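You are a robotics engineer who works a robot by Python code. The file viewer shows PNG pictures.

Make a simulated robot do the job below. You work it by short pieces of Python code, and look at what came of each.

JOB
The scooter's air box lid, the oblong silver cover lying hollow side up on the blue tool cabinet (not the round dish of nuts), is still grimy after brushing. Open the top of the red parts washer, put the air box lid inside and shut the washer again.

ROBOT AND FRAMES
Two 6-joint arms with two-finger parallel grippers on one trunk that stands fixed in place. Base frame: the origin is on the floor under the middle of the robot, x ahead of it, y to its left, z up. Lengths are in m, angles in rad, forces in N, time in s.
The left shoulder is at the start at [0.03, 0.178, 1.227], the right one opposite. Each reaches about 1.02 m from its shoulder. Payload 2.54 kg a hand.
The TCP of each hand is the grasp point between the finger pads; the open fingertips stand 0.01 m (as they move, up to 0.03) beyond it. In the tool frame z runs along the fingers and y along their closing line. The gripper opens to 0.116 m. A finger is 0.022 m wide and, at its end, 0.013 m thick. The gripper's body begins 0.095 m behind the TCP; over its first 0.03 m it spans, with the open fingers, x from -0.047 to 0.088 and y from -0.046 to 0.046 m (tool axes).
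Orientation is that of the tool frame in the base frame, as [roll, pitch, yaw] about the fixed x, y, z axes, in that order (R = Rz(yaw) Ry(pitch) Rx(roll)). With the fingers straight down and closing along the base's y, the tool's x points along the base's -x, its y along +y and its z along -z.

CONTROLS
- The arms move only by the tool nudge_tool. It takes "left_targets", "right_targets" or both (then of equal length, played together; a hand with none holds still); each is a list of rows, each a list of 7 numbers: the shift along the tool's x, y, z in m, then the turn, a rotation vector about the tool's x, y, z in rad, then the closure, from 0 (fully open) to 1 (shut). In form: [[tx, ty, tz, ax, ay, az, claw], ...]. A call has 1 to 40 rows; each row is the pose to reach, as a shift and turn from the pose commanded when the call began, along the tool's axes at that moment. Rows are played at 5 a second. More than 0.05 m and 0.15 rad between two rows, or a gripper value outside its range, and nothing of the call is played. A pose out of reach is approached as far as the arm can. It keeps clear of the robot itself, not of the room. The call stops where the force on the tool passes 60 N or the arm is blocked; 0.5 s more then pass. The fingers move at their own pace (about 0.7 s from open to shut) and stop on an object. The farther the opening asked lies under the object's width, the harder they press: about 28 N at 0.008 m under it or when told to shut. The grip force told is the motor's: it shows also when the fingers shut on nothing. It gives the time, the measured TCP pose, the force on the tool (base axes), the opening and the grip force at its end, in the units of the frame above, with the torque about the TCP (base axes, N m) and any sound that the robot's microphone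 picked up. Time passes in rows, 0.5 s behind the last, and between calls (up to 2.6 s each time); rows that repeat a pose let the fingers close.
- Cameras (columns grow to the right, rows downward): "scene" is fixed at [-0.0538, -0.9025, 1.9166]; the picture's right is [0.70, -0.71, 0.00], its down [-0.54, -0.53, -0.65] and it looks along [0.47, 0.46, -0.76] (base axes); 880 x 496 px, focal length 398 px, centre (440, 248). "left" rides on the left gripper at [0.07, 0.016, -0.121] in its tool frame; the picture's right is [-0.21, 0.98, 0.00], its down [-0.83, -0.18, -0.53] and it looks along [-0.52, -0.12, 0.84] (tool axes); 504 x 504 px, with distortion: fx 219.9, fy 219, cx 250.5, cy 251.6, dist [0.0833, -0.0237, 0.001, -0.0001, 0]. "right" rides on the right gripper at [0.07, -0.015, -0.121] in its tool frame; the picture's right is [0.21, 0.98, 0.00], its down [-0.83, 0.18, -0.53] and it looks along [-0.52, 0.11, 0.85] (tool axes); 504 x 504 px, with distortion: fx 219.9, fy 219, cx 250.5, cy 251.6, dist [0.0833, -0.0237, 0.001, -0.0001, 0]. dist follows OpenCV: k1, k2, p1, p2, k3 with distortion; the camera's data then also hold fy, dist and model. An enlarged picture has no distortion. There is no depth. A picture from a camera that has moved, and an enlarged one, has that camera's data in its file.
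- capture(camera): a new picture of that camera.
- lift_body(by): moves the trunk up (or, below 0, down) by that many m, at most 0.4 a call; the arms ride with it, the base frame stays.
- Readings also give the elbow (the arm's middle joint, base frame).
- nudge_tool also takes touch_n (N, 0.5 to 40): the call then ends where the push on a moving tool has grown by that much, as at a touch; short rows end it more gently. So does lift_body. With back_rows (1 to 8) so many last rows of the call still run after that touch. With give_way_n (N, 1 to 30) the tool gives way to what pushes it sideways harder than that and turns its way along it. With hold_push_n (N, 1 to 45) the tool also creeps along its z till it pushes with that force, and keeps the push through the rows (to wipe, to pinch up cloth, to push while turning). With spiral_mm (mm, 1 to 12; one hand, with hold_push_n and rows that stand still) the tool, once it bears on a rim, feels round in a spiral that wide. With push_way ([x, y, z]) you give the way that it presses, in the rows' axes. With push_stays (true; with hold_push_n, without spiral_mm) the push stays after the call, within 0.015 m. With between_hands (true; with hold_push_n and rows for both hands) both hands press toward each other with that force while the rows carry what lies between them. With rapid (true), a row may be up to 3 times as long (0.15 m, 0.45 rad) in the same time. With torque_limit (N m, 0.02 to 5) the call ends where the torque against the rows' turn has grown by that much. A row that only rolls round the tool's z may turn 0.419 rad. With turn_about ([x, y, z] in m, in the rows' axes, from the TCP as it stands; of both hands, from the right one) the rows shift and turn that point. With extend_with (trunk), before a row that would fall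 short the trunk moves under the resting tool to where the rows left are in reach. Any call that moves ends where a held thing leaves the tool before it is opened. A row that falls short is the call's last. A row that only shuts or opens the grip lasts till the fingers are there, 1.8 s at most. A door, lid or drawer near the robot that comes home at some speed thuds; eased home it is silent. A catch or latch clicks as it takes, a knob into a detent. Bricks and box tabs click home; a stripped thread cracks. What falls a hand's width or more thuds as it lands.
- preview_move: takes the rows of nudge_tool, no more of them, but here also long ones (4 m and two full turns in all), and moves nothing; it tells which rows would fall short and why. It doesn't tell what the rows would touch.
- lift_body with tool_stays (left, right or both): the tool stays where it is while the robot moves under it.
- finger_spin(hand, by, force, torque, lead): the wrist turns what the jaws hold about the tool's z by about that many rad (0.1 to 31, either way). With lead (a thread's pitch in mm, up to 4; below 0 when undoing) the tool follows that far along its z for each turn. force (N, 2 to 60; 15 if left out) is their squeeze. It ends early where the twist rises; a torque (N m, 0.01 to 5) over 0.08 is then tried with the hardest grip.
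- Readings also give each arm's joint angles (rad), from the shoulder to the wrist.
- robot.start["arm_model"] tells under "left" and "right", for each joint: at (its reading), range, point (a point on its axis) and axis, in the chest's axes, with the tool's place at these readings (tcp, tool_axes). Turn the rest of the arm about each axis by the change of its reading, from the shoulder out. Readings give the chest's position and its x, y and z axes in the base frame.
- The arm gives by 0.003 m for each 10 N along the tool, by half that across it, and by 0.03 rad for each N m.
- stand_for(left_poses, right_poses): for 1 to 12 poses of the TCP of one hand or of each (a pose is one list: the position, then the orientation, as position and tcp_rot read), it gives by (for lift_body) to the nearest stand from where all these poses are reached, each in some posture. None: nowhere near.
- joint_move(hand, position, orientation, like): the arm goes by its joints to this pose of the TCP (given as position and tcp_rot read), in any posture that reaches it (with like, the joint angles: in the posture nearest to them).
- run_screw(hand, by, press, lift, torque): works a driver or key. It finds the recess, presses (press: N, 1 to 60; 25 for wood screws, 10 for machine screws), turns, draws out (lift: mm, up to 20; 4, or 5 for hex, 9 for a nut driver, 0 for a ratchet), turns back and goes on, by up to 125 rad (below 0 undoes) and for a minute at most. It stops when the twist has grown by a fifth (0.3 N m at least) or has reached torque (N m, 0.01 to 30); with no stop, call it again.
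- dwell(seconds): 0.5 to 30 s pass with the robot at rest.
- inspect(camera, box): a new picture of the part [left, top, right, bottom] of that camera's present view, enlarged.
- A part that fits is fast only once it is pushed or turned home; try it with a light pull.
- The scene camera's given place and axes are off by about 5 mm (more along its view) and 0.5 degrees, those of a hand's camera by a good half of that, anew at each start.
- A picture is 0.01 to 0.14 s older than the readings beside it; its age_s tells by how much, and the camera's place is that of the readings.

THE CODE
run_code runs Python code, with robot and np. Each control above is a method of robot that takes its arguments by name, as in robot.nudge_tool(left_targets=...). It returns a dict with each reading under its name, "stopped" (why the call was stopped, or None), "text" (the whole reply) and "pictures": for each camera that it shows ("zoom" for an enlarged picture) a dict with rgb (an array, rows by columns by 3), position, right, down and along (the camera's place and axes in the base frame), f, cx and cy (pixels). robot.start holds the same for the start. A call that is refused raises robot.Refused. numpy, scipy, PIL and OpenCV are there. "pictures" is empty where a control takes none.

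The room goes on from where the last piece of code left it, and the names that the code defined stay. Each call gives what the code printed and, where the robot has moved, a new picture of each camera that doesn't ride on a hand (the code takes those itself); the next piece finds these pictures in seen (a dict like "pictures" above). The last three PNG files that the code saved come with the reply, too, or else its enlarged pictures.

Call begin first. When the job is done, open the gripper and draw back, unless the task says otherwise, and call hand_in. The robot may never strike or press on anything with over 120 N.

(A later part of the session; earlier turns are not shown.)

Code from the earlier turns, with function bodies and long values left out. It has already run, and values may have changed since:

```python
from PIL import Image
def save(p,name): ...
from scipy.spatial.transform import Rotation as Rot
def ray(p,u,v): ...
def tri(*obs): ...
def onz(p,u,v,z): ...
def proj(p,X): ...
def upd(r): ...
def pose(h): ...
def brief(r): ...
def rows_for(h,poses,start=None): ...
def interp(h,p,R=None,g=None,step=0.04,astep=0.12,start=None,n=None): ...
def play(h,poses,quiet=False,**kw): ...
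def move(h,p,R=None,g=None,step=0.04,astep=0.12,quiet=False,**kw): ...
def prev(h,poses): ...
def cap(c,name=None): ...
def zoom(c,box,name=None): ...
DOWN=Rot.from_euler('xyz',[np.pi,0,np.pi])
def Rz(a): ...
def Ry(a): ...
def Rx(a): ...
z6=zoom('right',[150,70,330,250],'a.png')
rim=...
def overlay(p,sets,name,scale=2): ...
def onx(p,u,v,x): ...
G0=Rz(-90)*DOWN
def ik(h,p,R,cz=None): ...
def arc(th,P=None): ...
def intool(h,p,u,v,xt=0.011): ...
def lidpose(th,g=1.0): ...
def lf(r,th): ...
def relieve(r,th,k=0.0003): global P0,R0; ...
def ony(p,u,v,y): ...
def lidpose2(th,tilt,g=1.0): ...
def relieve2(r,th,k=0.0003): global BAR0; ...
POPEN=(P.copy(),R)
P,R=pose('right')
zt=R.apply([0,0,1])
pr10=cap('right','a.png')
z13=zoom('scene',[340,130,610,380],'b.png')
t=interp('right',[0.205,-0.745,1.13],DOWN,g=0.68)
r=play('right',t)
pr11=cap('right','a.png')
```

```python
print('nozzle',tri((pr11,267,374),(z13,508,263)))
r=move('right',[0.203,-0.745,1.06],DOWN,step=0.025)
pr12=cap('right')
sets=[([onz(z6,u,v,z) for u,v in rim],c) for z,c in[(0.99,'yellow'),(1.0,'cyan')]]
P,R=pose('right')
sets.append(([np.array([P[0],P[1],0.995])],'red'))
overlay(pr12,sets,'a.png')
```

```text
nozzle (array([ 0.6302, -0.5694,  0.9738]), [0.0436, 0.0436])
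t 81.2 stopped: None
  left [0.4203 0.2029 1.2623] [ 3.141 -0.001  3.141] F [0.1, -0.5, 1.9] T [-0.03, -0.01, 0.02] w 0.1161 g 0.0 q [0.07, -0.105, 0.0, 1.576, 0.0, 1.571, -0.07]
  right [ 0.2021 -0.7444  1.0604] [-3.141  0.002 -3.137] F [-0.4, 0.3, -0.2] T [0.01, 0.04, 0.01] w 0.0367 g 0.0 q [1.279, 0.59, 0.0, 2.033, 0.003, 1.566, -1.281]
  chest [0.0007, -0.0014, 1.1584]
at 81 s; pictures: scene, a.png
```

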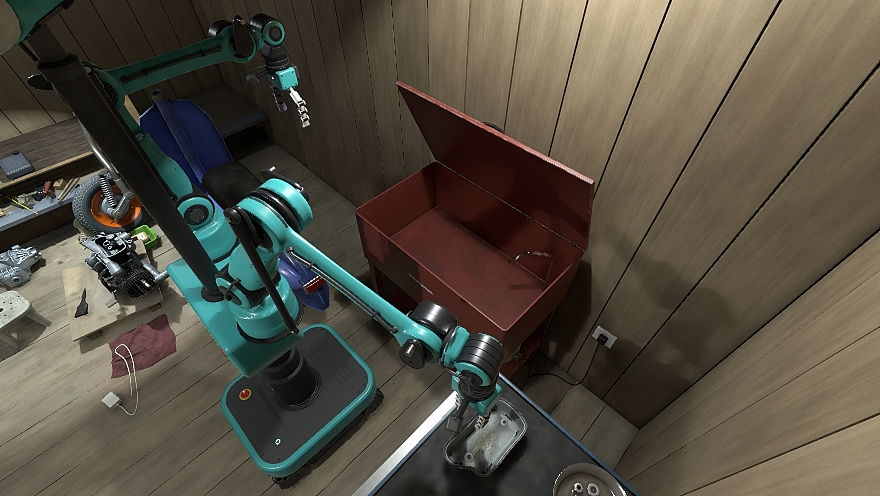

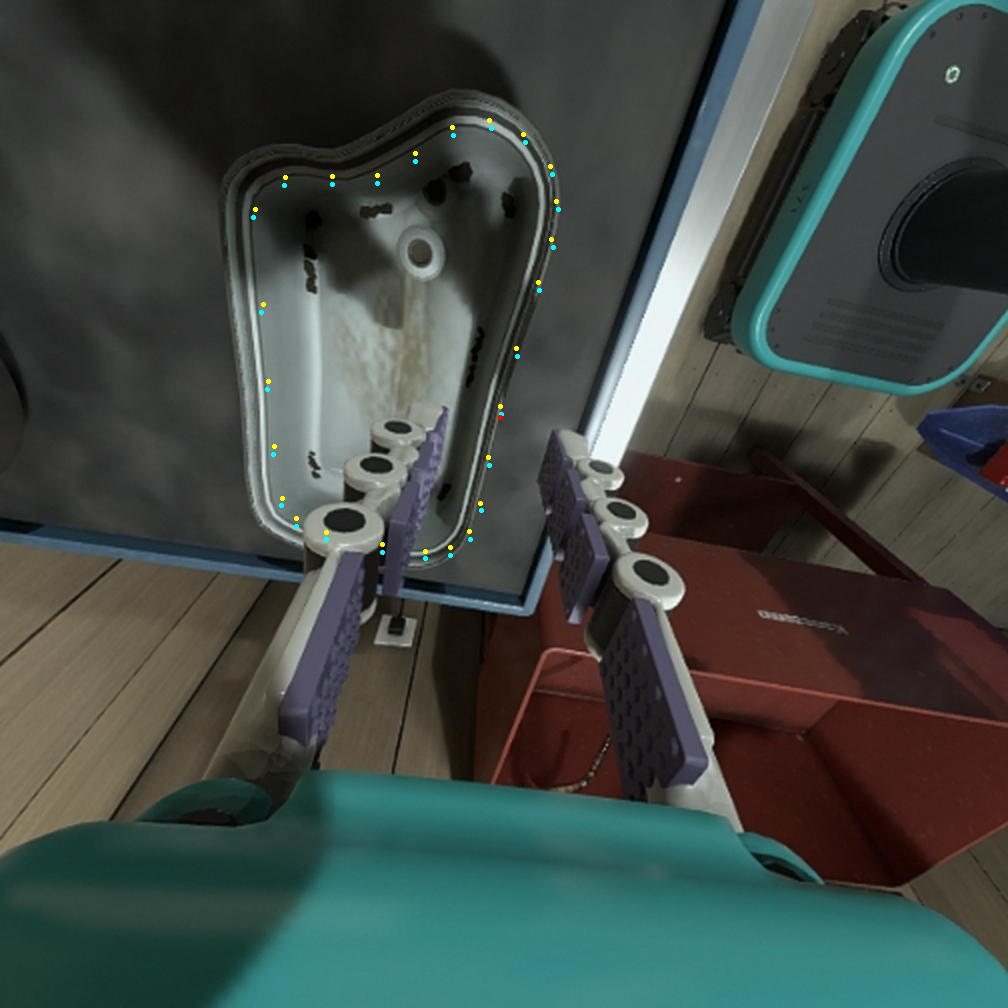

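```python
for u,v in[(240,205),(248,205),(256,160),(129,200)]: print(onz(pr12,u,v,0.998))
r=move('right',[0.200,-0.751,1.035],DOWN,step=0.02,quiet=True)
r=move('right',[0.200,-0.751,0.995],DOWN,step=0.01,touch_n=3)
pr13=cap('right','a.png')
z14=zoom('scene',[420,360,550,490],'b.png')
```

```text
[ 0.2    -0.7536  0.998 ]
[ 0.1984 -0.7468  0.998 ]
[ 0.1614 -0.7484  0.998 ]
[ 0.2169 -0.8461  0.998 ]
t 84.3 stopped: None
  left [0.4203 0.2026 1.2623] [ 3.141 -0.001  3.141] F [0.6, 0.7, -0.3] T [0.01, -0.02, 0.02] w 0.1161 g 0.0 q [0.068, -0.105, 0.0, 1.576, 0.0, 1.571, -0.07]
  right [ 0.1982 -0.7513  0.9962] [ 3.141 -0.001 -3.139] F [0.1, 0.7, -0.9] T [-0.04, 0.01, -0.02] w 0.0367 g 0.0 q [1.286, 0.698, 0.0, 2.182, 0.002, 1.569, -1.29]
  chest [0.0008, -0.0016, 1.1584]
at 84 s; pictures: scene, a.png, b.png
```

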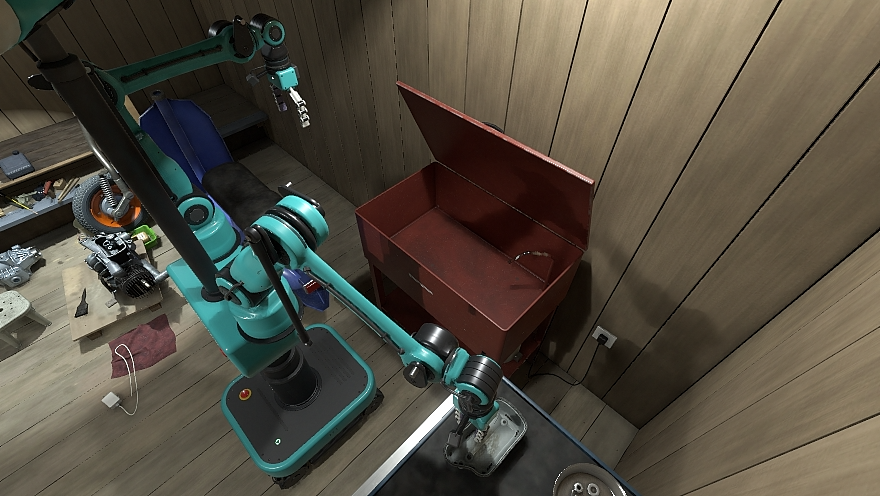

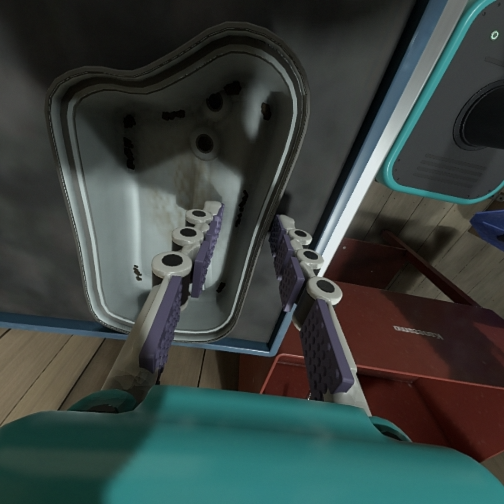

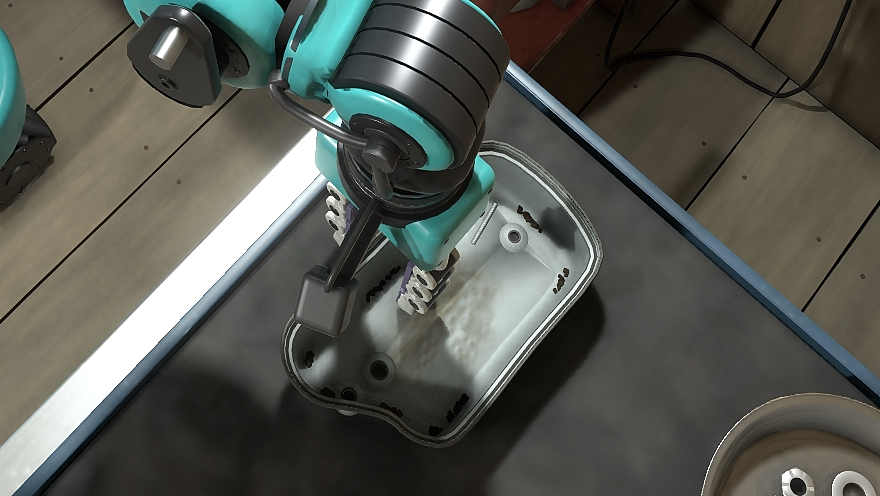

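```python
P,R=pose('right'); P=P+np.array([0,0.001,0])
r=play('right',[(P,R,0.78),(P,R,0.86),(P,R,0.93),(P,R,1.0),(P,R,1.0),(P,R,1.0)])
pa=cap('right')
PPICK=pose('right')
t=interp('right',P+np.array([0,0,0.035]),R,step=0.008); t+=[t[-1]]*4
r=play('right',t); print(r.get('right_mean force'))
pb=cap('right')
Image.fromarray(np.hstack([pa['rgb'],pb['rgb']]).astype(np.uint8)).save('a.png')
z14=zoom('scene',[420,360,550,490],'b.png')
```

```text
t 86.2 stopped: None
  left [0.4202 0.2029 1.2622] [ 3.141 -0.001  3.141] F [0.2, -0.3, -0.5] T [-0.03, -0.01, 0.02] w 0.1161 g 0.2 q [0.068, -0.105, 0.0, 1.576, 0.0, 1.571, -0.068]
  right [ 0.1985 -0.7508  0.997 ] [-3.117 -0.003 -3.139] F [-0.8, -2.9, 6.5] T [-0.68, -0.02, -0.06] w 0.0107 g 23.4 q [1.281, 0.682, 0.0, 2.189, -0.009, 1.546, -1.283]
  chest [0.0005, -0.0011, 1.1584]
t 88.1 stopped: None
  left [0.4203 0.2026 1.2623] [ 3.141 -0.001  3.141] F [-0.2, -0.7, 0.2] T [-0.02, 0.04, -0.05] w 0.1161 g 0.1 q [0.07, -0.105, 0.0, 1.576, 0.0, 1.571, -0.07]
  right [ 0.2002 -0.7502  1.0296] [ 3.122  0.001 -3.139] F [0.2, -0.6, -1.8] T [0.01, 0.0, -0.02] w 0.0052 g 12.7 q [1.286, 0.654, 0.0, 2.091, 0.007, 1.588, -1.29]
  chest [0.0008, -0.0016, 1.1584]
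[-0.08, -0.06, -1.67]
at 88 s; pictures: scene, a.png, b.png
```

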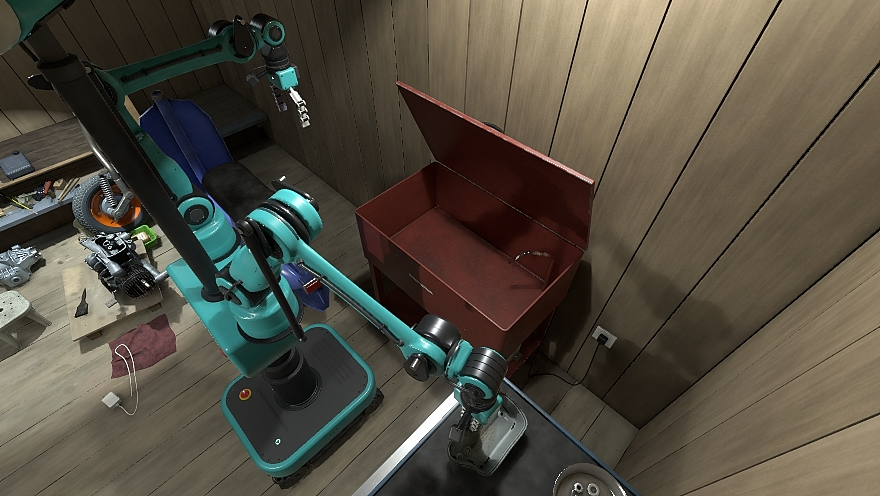

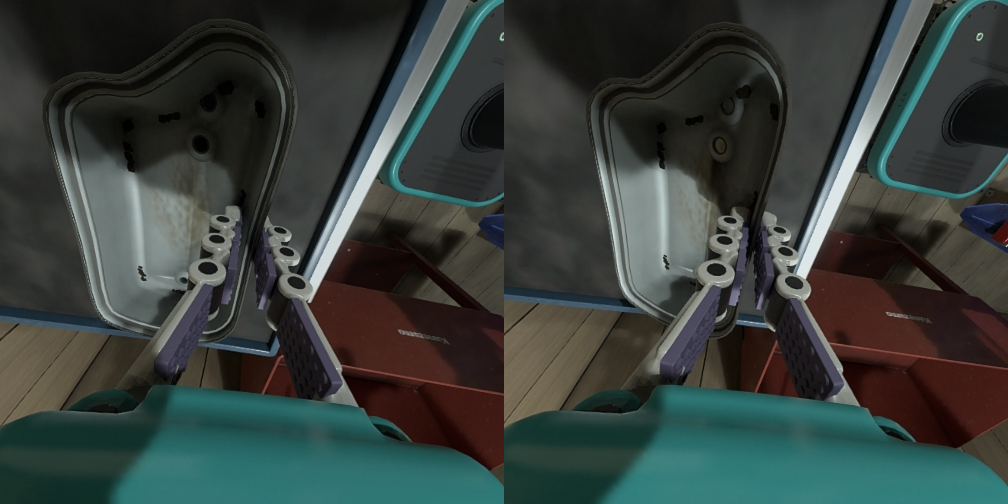

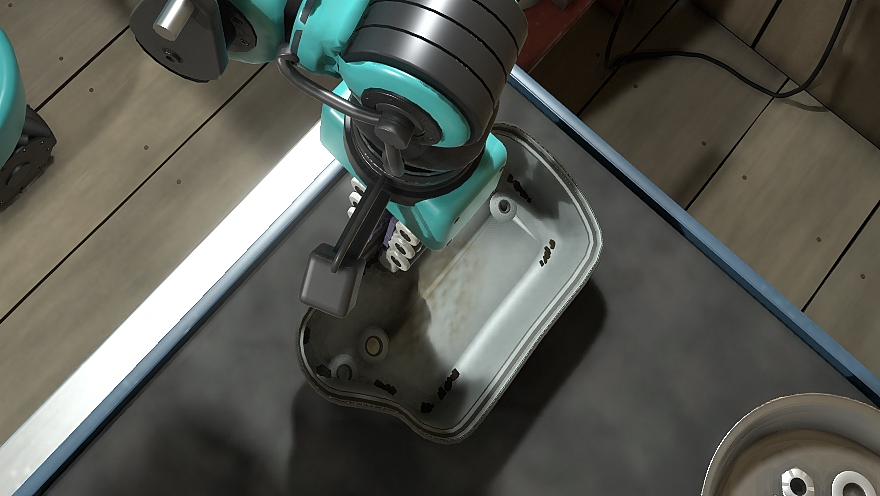

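```python
r=upd(robot.dwell(seconds=2)); brief(r); print(r.get('right_mean force'))
pa=cap('right')
P,R=pose('right')
t=interp('right',P+np.array([0,0,0.03]),DOWN,step=0.008); t+=[t[-1]]*6
r=play('right',t); print(r.get('right_mean force'))
pb=cap('right')
Image.fromarray(np.hstack([pa['rgb'],pb['rgb']]).astype(np.uint8)).save('a.png')
z14=zoom('scene',[420,360,550,490],'b.png')
```

```text
t 90.1 stopped: None
  left [0.4203 0.2025 1.2623] [ 3.141 -0.001  3.141] F [-0.1, 0.6, -0.7] T [-0.03, -0.01, 0.02] w 0.1161 g 0.1 q [0.07, -0.105, 0.0, 1.576, 0.0, 1.571, -0.07]
  right [ 0.2002 -0.7503  1.0295] [ 3.122  0.001 -3.139] F [-0.9, -0.5, -1.7] T [0.09, 0.02, -0.01] w 0.0052 g 13.1 q [1.286, 0.654, 0.0, 2.091, 0.007, 1.588, -1.29]
  chest [0.0008, -0.0017, 1.1584]
[0.12, -0.04, -1.86]
t 92.2 stopped: None
  left [0.4204 0.2026 1.2623] [ 3.141 -0.001  3.141] F [-0.3, -0.4, 0.1] T [-0.03, 0.0, 0.02] w 0.1161 g 0.1 q [0.07, -0.105, 0.0, 1.576, 0.0, 1.571, -0.07]
  right [ 0.1995 -0.7504  1.0594] [ 3.136 -0.003 -3.14 ] F [0.2, -1.0, -2.3] T [0.05, 0.0, -0.01] w 0.0052 g 13.2 q [1.285, 0.609, 0.0, 2.023, 0.0, 1.574, -1.286]
  chest [0.0008, -0.0016, 1.1584]
[-0.3, -0.08, -1.69]
at 92 s; pictures: scene, a.png, b.png
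```

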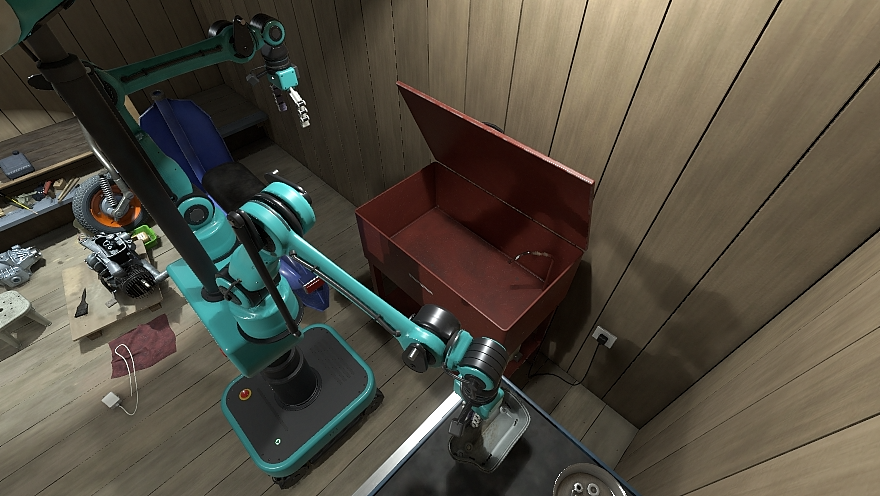

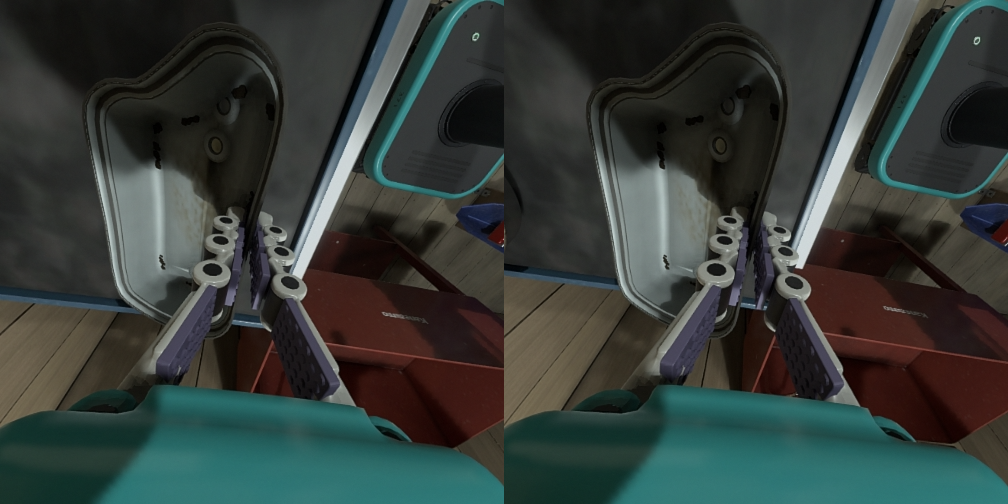

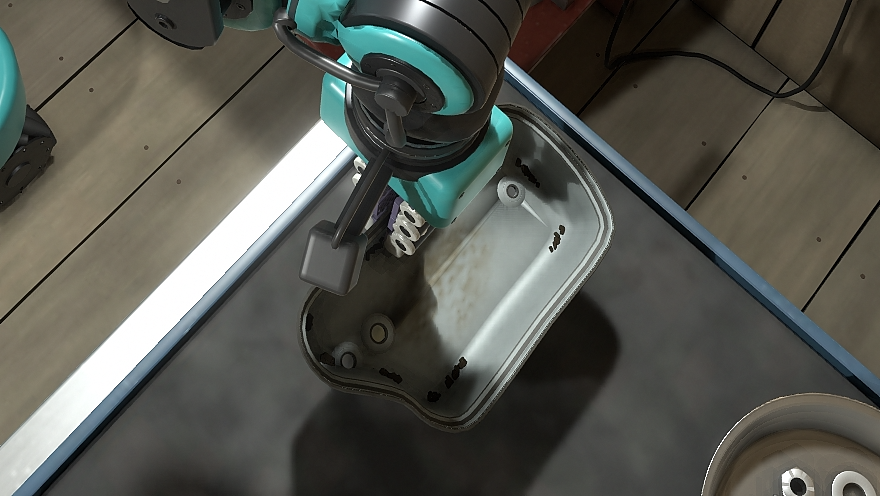

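```python
P,R=pose('right')
# rim model in tool frame before the tilt (from pr13)
Pp=np.array([0.1982,-0.7513,0.9962]); Rp=Rot.from_euler('xyz',[3.141,-0.001,-3.139])
rim13=[(68,100),(64,130),(73,185),(86,240),(97,295),(110,320),(80,86),(130,85),(170,68),(215,42),(250,42),(285,70),(299,110),(290,155),(272,200),(240,290)]
M=np.array([Rp.inv().apply(onz(pr13,u,v,0.998)-Pp) for u,v in rim13])
sets=[]
for a,c in[(15,'red'),(20,'yellow'),(25,'cyan')]:
    sets.append(([P+R.apply(Rx(-a).apply(m)) for m in M],c))
overlay(pb,sets,'a.png')
for a in(20,):
  for p_ in([0.40,-0.55,1.12],[0.60,-0.27,1.10],[0.63,-0.25,0.98],[0.70,-0.25,0.84],[0.72,-0.25,0.64]):
    print(p_,ik('right',p_,Rx(-a)*DOWN,1.0))
```

```text
[0.4, -0.55, 1.12] {'a': np.float64(-0.66), 'q2': np.float64(0.12), 'q4': np.float64(1.58), 'q6': np.float64(1.36), 'L': np.float64(0.509), 'W': array([ 0.4  , -0.466,  1.35 ]), 'el': array([ 0.062, -0.206,  1.352])}
[0.6, -0.27, 1.1] {'a': np.float64(-0.01), 'q2': np.float64(0.43), 'q4': np.float64(1.55), 'q6': np.float64(1.57), 'L': np.float64(0.576), 'W': array([ 0.6  , -0.186,  1.33 ]), 'el': array([ 0.174, -0.181,  1.323])}
[0.63, -0.25, 0.98] {'a': np.float64(0.02), 'q2': np.float64(0.56), 'q4': np.float64(1.85), 'q6': np.float64(1.58), 'L': np.float64(0.544), 'W': array([ 0.63 , -0.166,  1.21 ]), 'el': array([ 0.216, -0.175,  1.3  ])}
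[0.7, -0.25, 0.84] {'a': np.float64(0.02), 'q2': np.float64(0.92), 'q4': np.float64(2.03), 'q6': np.float64(1.58), 'L': np.float64(0.577), 'W': array([ 0.7  , -0.166,  1.07 ]), 'el': array([ 0.308, -0.174,  1.216])}
[0.72, -0.25, 0.64] {'a': np.float64(0.02), 'q2': np.float64(1.34), 'q4': np.float64(2.28), 'q6': np.float64(1.58), 'L': np.float64(0.607), 'W': array([ 0.72 , -0.166,  0.87 ]), 'el': array([ 0.372, -0.173,  1.082])}
at 92 s; pictures: a.png
```

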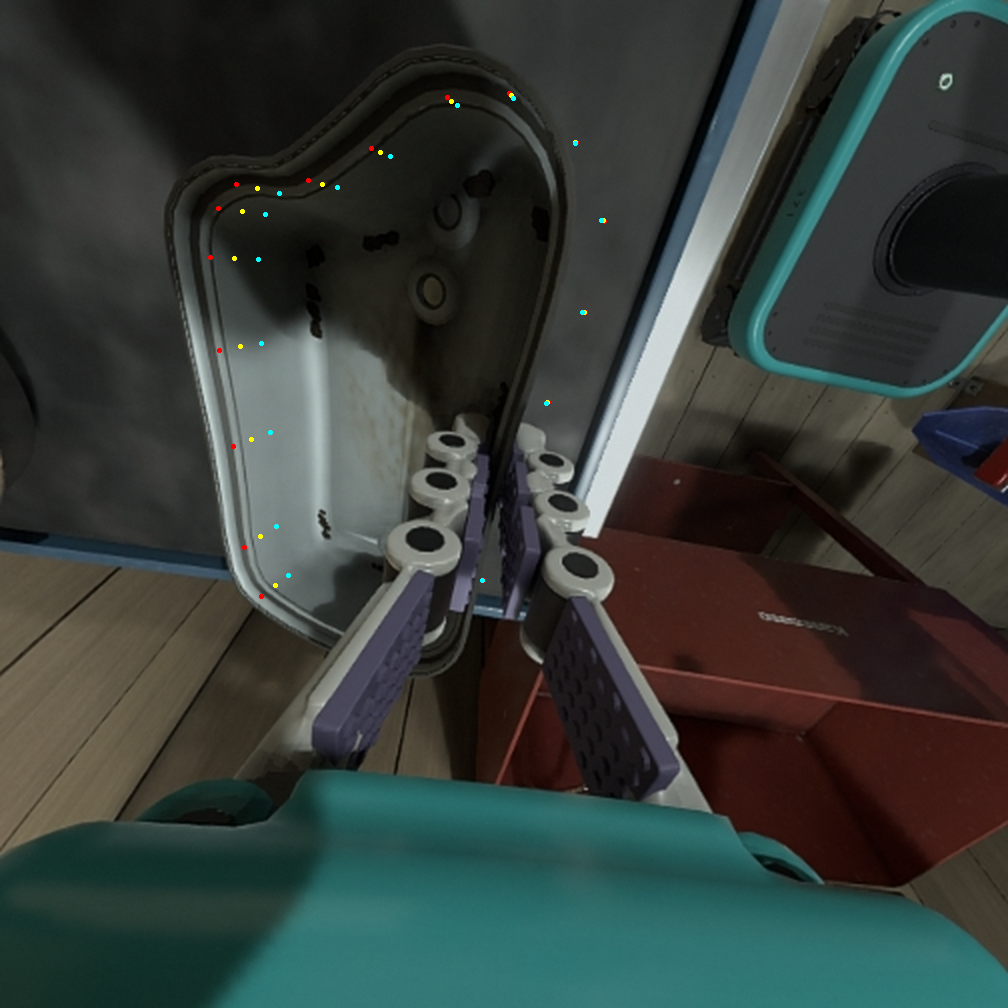

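```python
RC=Rx(-17)*DOWN
t=interp('right',[0.21,-0.74,1.13],DOWN,step=0.015)
t+=interp('right',[0.42,-0.52,1.13],Rx(-8)*DOWN,step=0.022,start=(t[-1][0],t[-1][1]))
t+=interp('right',[0.59,-0.21,1.10],RC,step=0.022,start=(t[-1][0],t[-1][1]))
print(len(t)); prev('right',t)
r=play('right',t)
pb=cap('right','a.png')
```

```text
36
every row is in reach
t 100.7 stopped: None
  left [0.4208 0.2032 1.2621] [ 3.141 -0.001  3.141] F [-0.1, 0.4, 1.1] T [-0.01, 0.02, -0.01] w 0.1161 g 0.1 q [0.066, -0.108, 0.0, 1.574, -0.002, 1.571, -0.066]
  right [ 0.5912 -0.2105  1.0997] [-2.839  0.003  3.14 ] F [0.1, -0.2, -1.4] T [0.13, -0.01, -0.01] w 0.0052 g 12.8 q [-0.072, 0.476, 0.0, 2.005, -0.3, 1.588, 0.072]
  chest [0.0031, -0.0007, 1.1581]
at 101 s; pictures: scene, a.png
```

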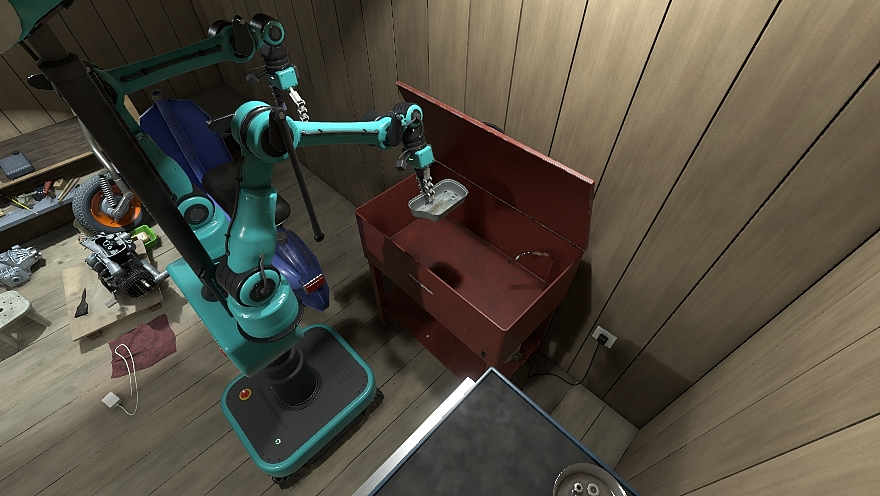

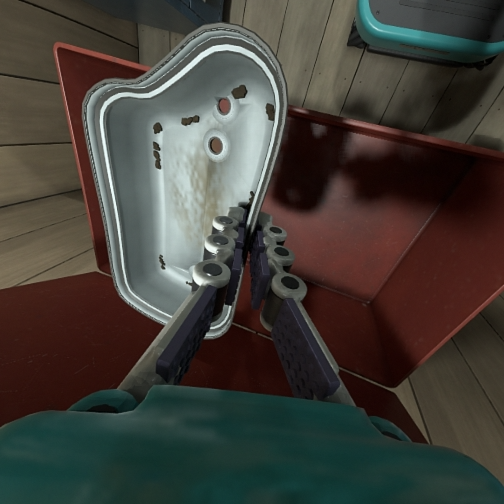

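```python
print('floor corner',tri((pb,370,302),(z13,362,153)))
r=upd(robot.lift_body(by=-0.16)); brief(r)
t=interp('right',[0.64,-0.21,0.92],RC,step=0.018)
t+=interp('right',[0.70,-0.21,0.82],RC,step=0.018,start=(t[-1][0],t[-1][1]))
prev('right',t)
r=play('right',t)
pb=cap('right','a.png')
z14=zoom('scene',[340,130,610,380],'b.png')
```

```text
floor corner (array([0.9794, 0.1396, 0.5353]), [0.0006, 0.0006])
t 103.1 stopped: None
  left [0.4198 0.2041 1.1029] [ 3.141 -0.001  3.141] F [-0.2, 0.2, 0.1] T [0.01, 0.0, -0.02] w 0.1161 g 0.0 q [0.066, -0.108, 0.0, 1.569, -0.002, 1.571, -0.066]
  right [ 0.5903 -0.2115  0.9399] [-2.839  0.003  3.14 ] F [0.6, 0.0, -1.9] T [0.09, -0.01, -0.02] w 0.0052 g 13.2 q [-0.072, 0.475, 0.0, 2.002, -0.302, 1.588, 0.072]
  chest [0.0028, -0.0007, 0.9977]
every row is in reach
t 105.7 stopped: None
  left [0.4201 0.2045 1.1018] [ 3.141 -0.001  3.141] F [0.3, 1.2, -0.4] T [-0.03, -0.03, -0.01] w 0.1161 g 0.1 q [0.066, -0.11, 0.0, 1.571, 0.0, 1.569, -0.066]
  right [ 0.6997 -0.2105  0.8197] [-2.85  -0.001  3.14 ] F [-0.1, -0.1, -1.9] T [0.11, 0.0, 0.01] w 0.0052 g 13.3 q [-0.058, 0.918, 0.0, 2.068, -0.291, 1.585, 0.058]
  chest [0.0033, -0.0008, 0.9976]
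at 106 s; pictures: scene, a.png, b.png
```

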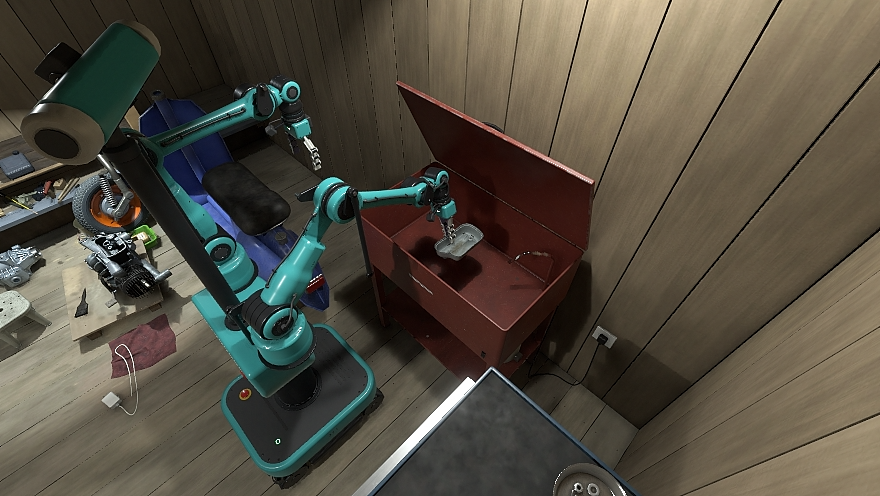

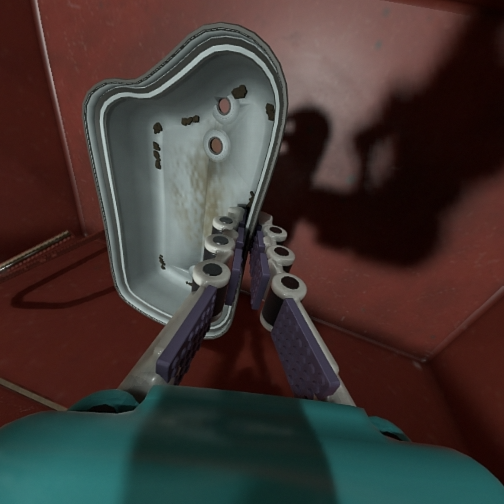

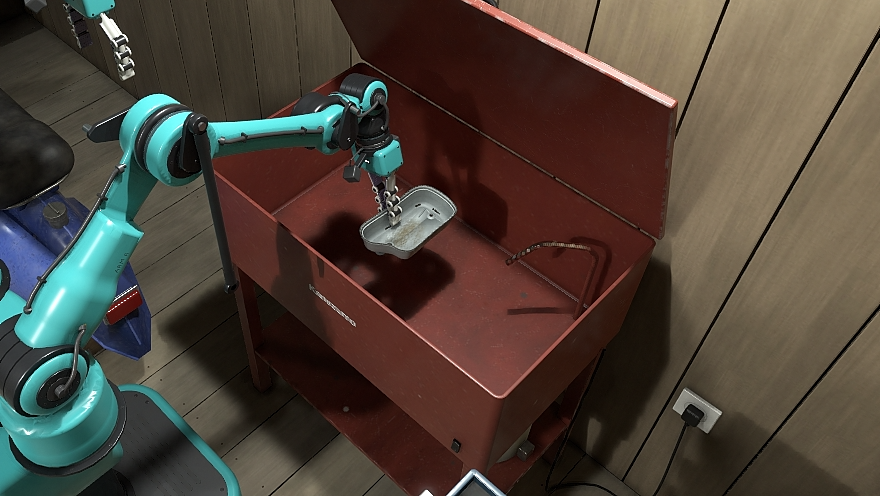

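```python
print(onx(pb,425,363,0.952),ony(pb,425,363,0.12),tri((pb,425,363),(z13,362,153)))
print('right floor corner', onx(pb,88,238,0.952),ony(pb,88,238,-0.62))
for z in(0.66,0.62,0.60): print(ik('right',[0.735,-0.21,z],RC))
t=interp('right',[0.735,-0.21,0.70],RC,step=0.015); prev('right',t)
r=play('right',t,touch_n=4)
pb=cap('right','a.png')
z14=zoom('scene',[340,130,610,380],'b.png')
```

```text
[0.952  0.1181 0.5895] [0.954  0.12   0.5874] (array([0.8638, 0.028 , 0.6881]), [0.0041, 0.0041])
right floor corner [ 0.952  -0.613   0.5965] [ 0.9573 -0.62    0.5907]
{'a': np.float64(0.06), 'q2': np.float64(1.32), 'q4': np.float64(2.2), 'q6': np.float64(1.59), 'L': np.float64(0.615), 'W': array([ 0.735, -0.138,  0.894]), 'el': array([ 0.372, -0.159,  1.087])}
{'a': np.float64(0.06), 'q2': np.float64(1.41), 'q4': np.float64(2.24), 'q6': np.float64(1.59), 'L': np.float64(0.623), 'W': array([ 0.735, -0.138,  0.854]), 'el': array([ 0.379, -0.159,  1.056])}
{'a': np.float64(0.06), 'q2': np.float64(1.46), 'q4': np.float64(2.25), 'q6': np.float64(1.59), 'L': np.float64(0.628), 'W': array([ 0.735, -0.138,  0.834]), 'el': array([ 0.381, -0.159,  1.039])}
every row is in reach
t 111.2 stopped: None
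  left [0.4204 0.2045 1.1016] [ 3.141 -0.001  3.141] F [0.7, 0.0, 0.2] T [0.0, -0.01, -0.02] w 0.1161 g 0.1 q [0.066, -0.112, 0.0, 1.571, 0.0, 1.569, -0.066]
  right [ 0.7341 -0.2107  0.7   ] [-2.839 -0.002  3.141] F [-0.1, 0.3, -2.1] T [0.13, 0.02, 0.03] w 0.0052 g 13.1 q [-0.058, 1.22, 0.0, 2.164, -0.302, 1.587, 0.058]
  chest [0.0035, -0.0004, 0.9972]
at 111 s; pictures: scene, a.png, b.png
```

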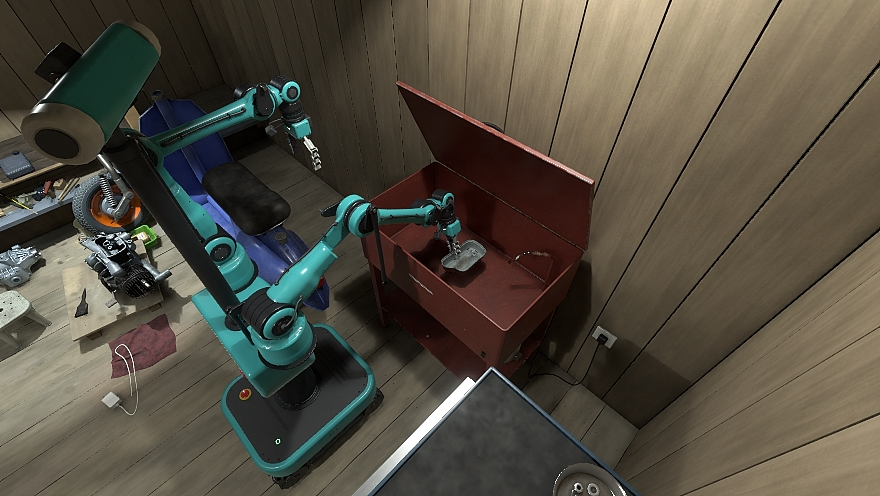

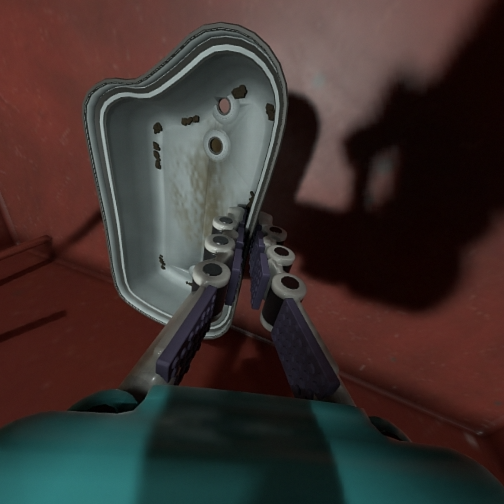

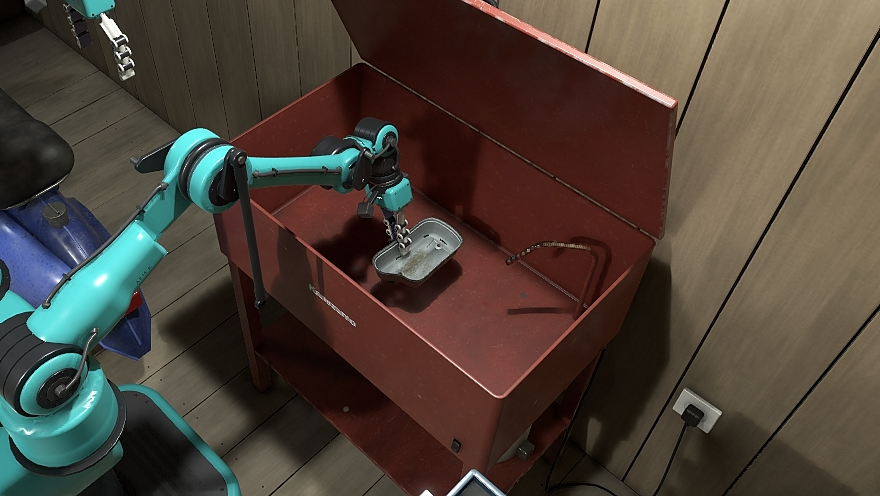

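```python
t=interp('right',[0.735,-0.21,0.625],RC,step=0.003)
r=play('right',t,touch_n=2.5)
r2=upd(robot.dwell(seconds=1)); print(r2.get('right_mean force'), r2['right_position'])
pb=cap('right','a.png')
z14=zoom('scene',[410,190,520,300],'b.png')
```

```text
t 116.8 stopped: None
  left [0.4204 0.2046 1.1016] [-3.14  -0.001  3.141] F [-0.4, -0.9, 0.0] T [0.01, 0.02, 0.01] w 0.1161 g 0.1 q [0.066, -0.112, 0.0, 1.571, 0.0, 1.569, -0.066]
  right [ 0.736  -0.2093  0.6255] [-2.85   0.003  3.14 ] F [0.7, 0.2, -2.4] T [0.14, 0.0, 0.0] w 0.0052 g 12.6 q [-0.058, 1.384, 0.0, 2.238, -0.293, 1.581, 0.059]
  chest [0.0035, -0.0003, 0.9972]
[-0.01, -0.22, -1.53] [0.736, -0.2094, 0.6254]
at 118 s; pictures: scene, a.png, b.png
```

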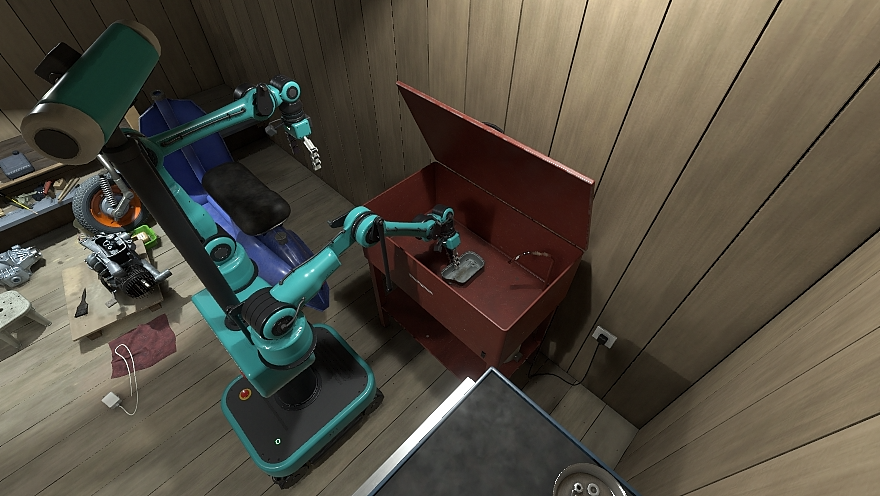

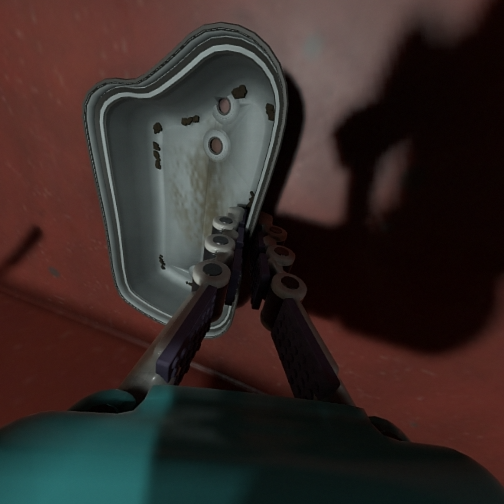

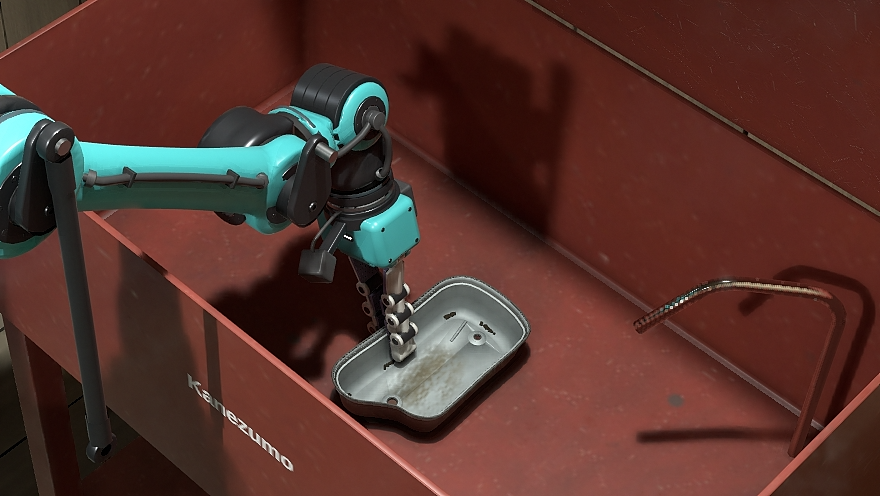

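```python
t=interp('right',[0.735,-0.21,0.600],RC,step=0.002); prev('right',t)
r=play('right',t,touch_n=2.5)
r2=upd(robot.dwell(seconds=1)); print(r2.get('right_mean force'), r2['right_position'],r2['right_torque'])
pb=cap('right','a.png')
z14=zoom('scene',[410,190,520,300],'b.png')
```

```text
every row is in reach
t 119.1 stopped: stopped in row 4 (right hand): the force on the tool changed by as much as was asked; the commanded pose now lies on the row's line, as far along as the tool got
  left [0.4203 0.2046 1.1017] [ 3.141 -0.001  3.141] F [0.4, -0.2, -0.6] T [0.0, 0.01, 0.02] w 0.1161 g 0.0 q [0.066, -0.11, 0.0, 1.571, -0.002, 1.569, -0.066]
  right [ 0.7358 -0.2076  0.6212] [-2.84   0.003  3.141] F [0.3, -0.5, -0.1] T [-0.12, -0.05, -0.02] w 0.0052 g 13.3 q [-0.059, 1.391, 0.0, 2.239, -0.3, 1.583, 0.061]
  chest [0.0033, -0.0003, 0.9972]
[0.14, -0.64, -0.09] [0.7358, -0.2074, 0.6212] [-0.08, 0.01, -0.01]
at 120 s; pictures: scene, a.png, b.png
```

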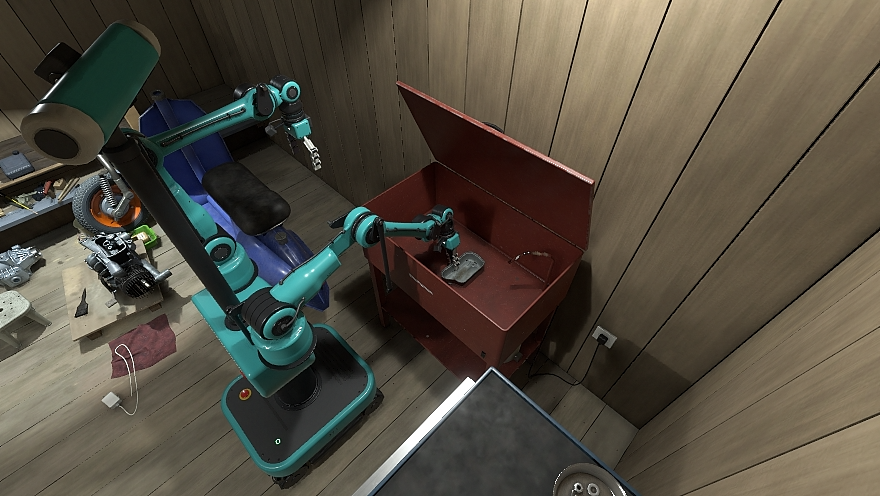

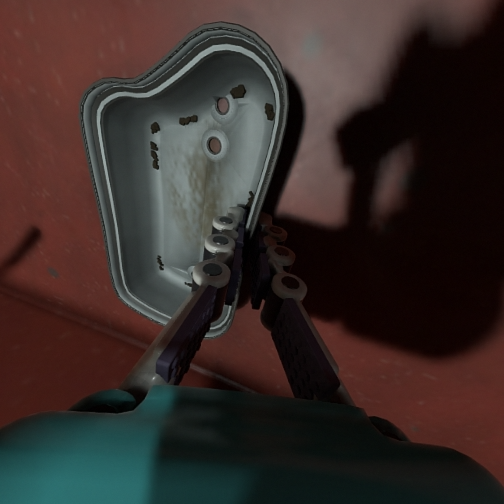

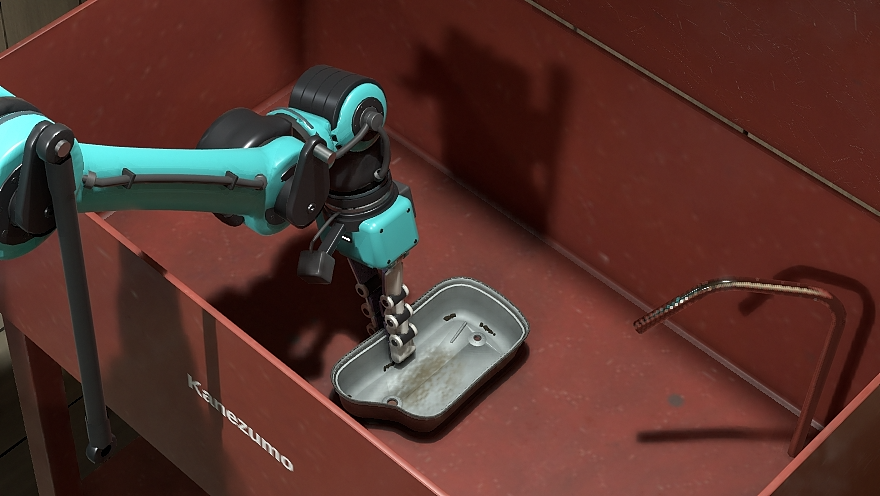

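```python
P,R=pose('right')
r=play('right',[(P,R,g) for g in (0.92,0.88,0.83,0.77,0.70,0.70,0.70)])
pa=cap('right')
P,R=pose('right'); zt=R.apply([0,0,1])
r=move('right',P-0.07*zt,R,step=0.01,touch_n=4)
pb=cap('right')
Image.fromarray(np.hstack([pa['rgb'],pb['rgb']]).astype(np.uint8)).save('a.png')
z14=zoom('scene',[410,190,520,300],'b.png')
```

```text
t 121.7 stopped: None
  left [0.4202 0.2047 1.1017] [-3.14  -0.001  3.141] F [0.2, -0.1, -0.2] T [0.02, -0.01, -0.01] w 0.1161 g 0.0 q [0.066, -0.11, 0.0, 1.573, 0.0, 1.569, -0.066]
  right [ 0.7357 -0.2073  0.6214] [-2.85   0.003  3.141] F [0.0, 0.9, 3.0] T [0.03, 0.03, -0.02] w 0.0344 g 0.1 q [-0.058, 1.389, 0.0, 2.239, -0.29, 1.581, 0.059]
  chest [0.0031, -0.0002, 0.9973]
t 125.0 stopped: None
  left [0.4202 0.2047 1.1017] [-3.14  -0.001  3.141] F [0.9, 0.0, 0.5] T [0.04, 0.02, -0.02] w 0.1161 g 0.1 q [0.066, -0.11, 0.0, 1.571, -0.002, 1.569, -0.066]
  right [ 0.7365 -0.1889  0.6873] [-2.85   0.003  3.141] F [-0.4, 0.6, 0.5] T [0.02, -0.01, 0.0] w 0.0344 g 0.0 q [-0.084, 1.251, 0.0, 2.171, -0.291, 1.588, 0.086]
  chest [0.0032, -0.0002, 0.9972]
at 125 s; pictures: scene, a.png, b.png
```

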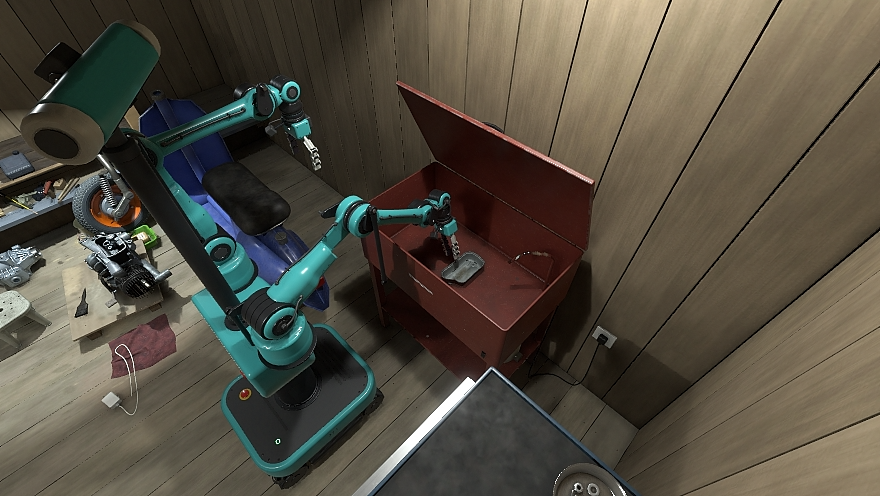

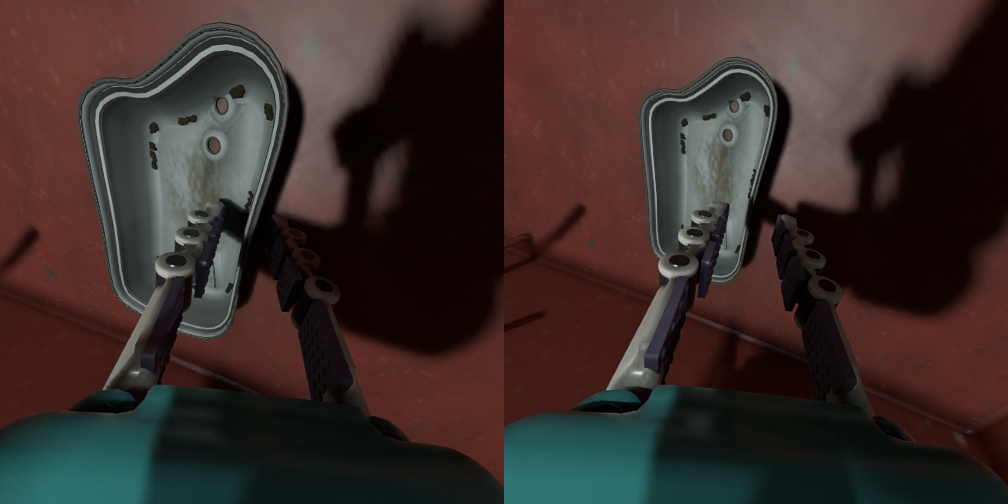

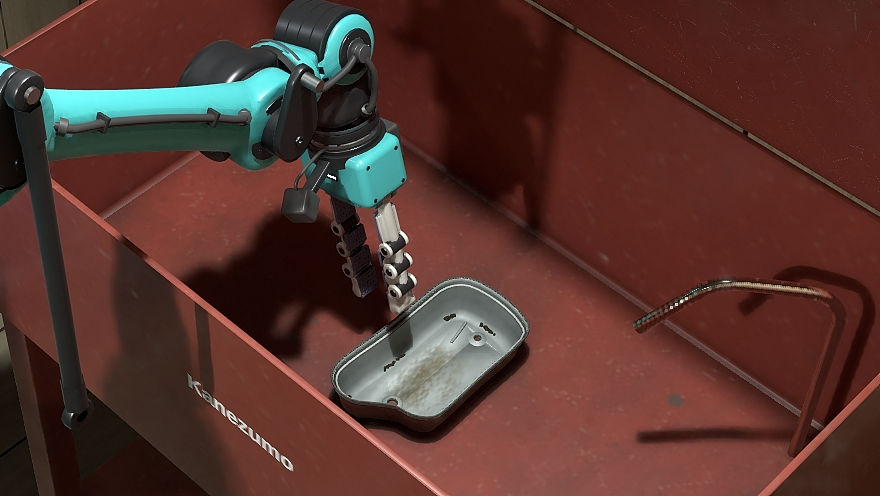

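```python
t=interp('right',[0.70,-0.20,0.82],RC,step=0.025)
t+=interp('right',[0.63,-0.21,0.93],RC,step=0.025,start=(t[-1][0],t[-1][1]))
t+=interp('right',[0.57,-0.24,0.98],DOWN,step=0.025,start=(t[-1][0],t[-1][1]))
prev('right',t); r=play('right',t)
r=upd(robot.lift_body(by=0.39)); brief(r)
z14=zoom('scene',[340,70,610,380],'b.png')
```

```text
every row is in reach
t 128.8 stopped: None
  left [0.4206 0.2044 1.1016] [ 3.141 -0.001  3.141] F [0.4, -0.1, 0.4] T [0.01, 0.03, 0.02] w 0.1161 g 0.1 q [0.066, -0.106, 0.0, 1.573, 0.0, 1.571, -0.066]
  right [ 0.5711 -0.2386  0.9827] [ 3.14  -0.001  3.141] F [-1.2, 0.1, 0.0] T [0.0, -0.03, -0.01] w 0.0344 g 0.1 q [0.113, 0.377, 0.0, 1.874, 0.002, 1.569, -0.113]
  chest [0.0026, 0.0006, 0.9977]
t 134.1 stopped: None
  left [0.4217 0.2028 1.4913] [ 3.141 -0.001  3.141] F [-0.4, -0.9, -0.2] T [-0.01, -0.03, 0.01] w 0.1161 g 0.0 q [0.065, -0.108, 0.0, 1.567, -0.002, 1.571, -0.065]
  right [ 0.5731 -0.2399  1.3718] [ 3.14  -0.003  3.141] F [0.3, -0.1, -0.6] T [-0.02, 0.0, -0.01] w 0.0344 g 0.1 q [0.113, 0.375, 0.0, 1.869, 0.002, 1.571, -0.113]
  chest [0.003, -0.0004, 1.3848]
at 134 s; pictures: scene, b.png
```

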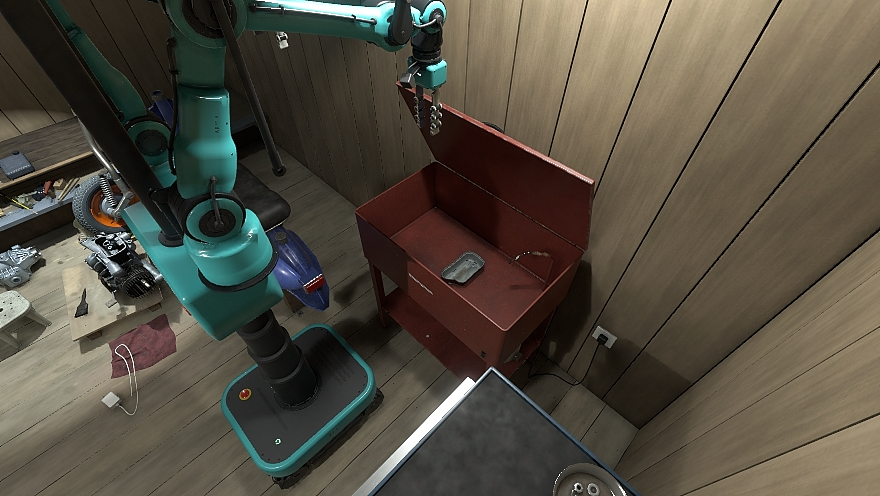

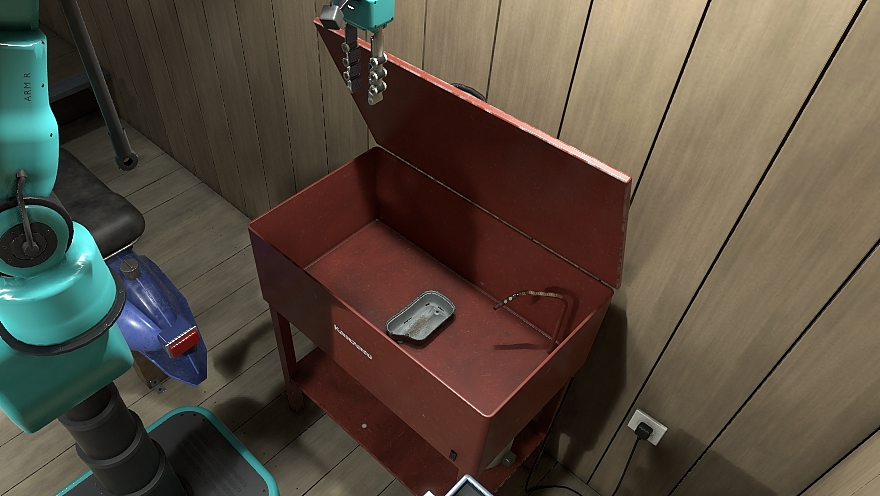

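```python
r=upd(robot.lift_body(by=0.02))
Po,Ro=POPEN; zt=Ro.apply([0,0,1])
t=interp('right',[0.60,-0.25,1.38],Ro,g=0.76)
t+=interp('right',Po-0.135*zt,Ro,g=0.76,step=0.03,start=(t[-1][0],t[-1][1]))
prev('right',t); r=play('right',t)
r=move('right',Po-0.06*zt,Ro,step=0.015)
pb=cap('right','a.png')
```

```text
every row is in reach
t 140.2 stopped: None
  left [0.4203 0.2042 1.5127] [ 3.141 -0.001  3.141] F [-0.5, 0.4, -0.3] T [0.0, -0.01, 0.02] w 0.1161 g 0.0 q [0.066, -0.115, 0.0, 1.569, 0.0, 1.569, -0.066]
  right [ 0.813  -0.2504  1.3692] [2.898 0.004 1.578] F [0.4, -0.7, -0.1] T [-0.01, 0.01, 0.0] w 0.0275 g 0.1 q [0.099, 0.993, 0.0, 1.541, 0.023, 1.325, 1.463]
  chest [0.004, -0.0001, 1.4077]
t 142.0 stopped: None
  left [0.4207 0.2036 1.5123] [ 3.141 -0.001  3.141] F [0.1, -0.1, 0.3] T [0.0, 0.0, -0.02] w 0.1161 g 0.0 q [0.066, -0.113, 0.0, 1.569, 0.0, 1.569, -0.066]
  right [ 0.8304 -0.25    1.2958] [2.895 0.004 1.567] F [-0.1, 0.3, -0.2] T [0.01, 0.0, 0.02] w 0.0275 g 0.1 q [0.096, 1.098, 0.0, 1.67, 0.019, 1.323, 1.475]
  chest [0.0047, -0.0005, 1.406]
at 142 s; pictures: scene, a.png
```

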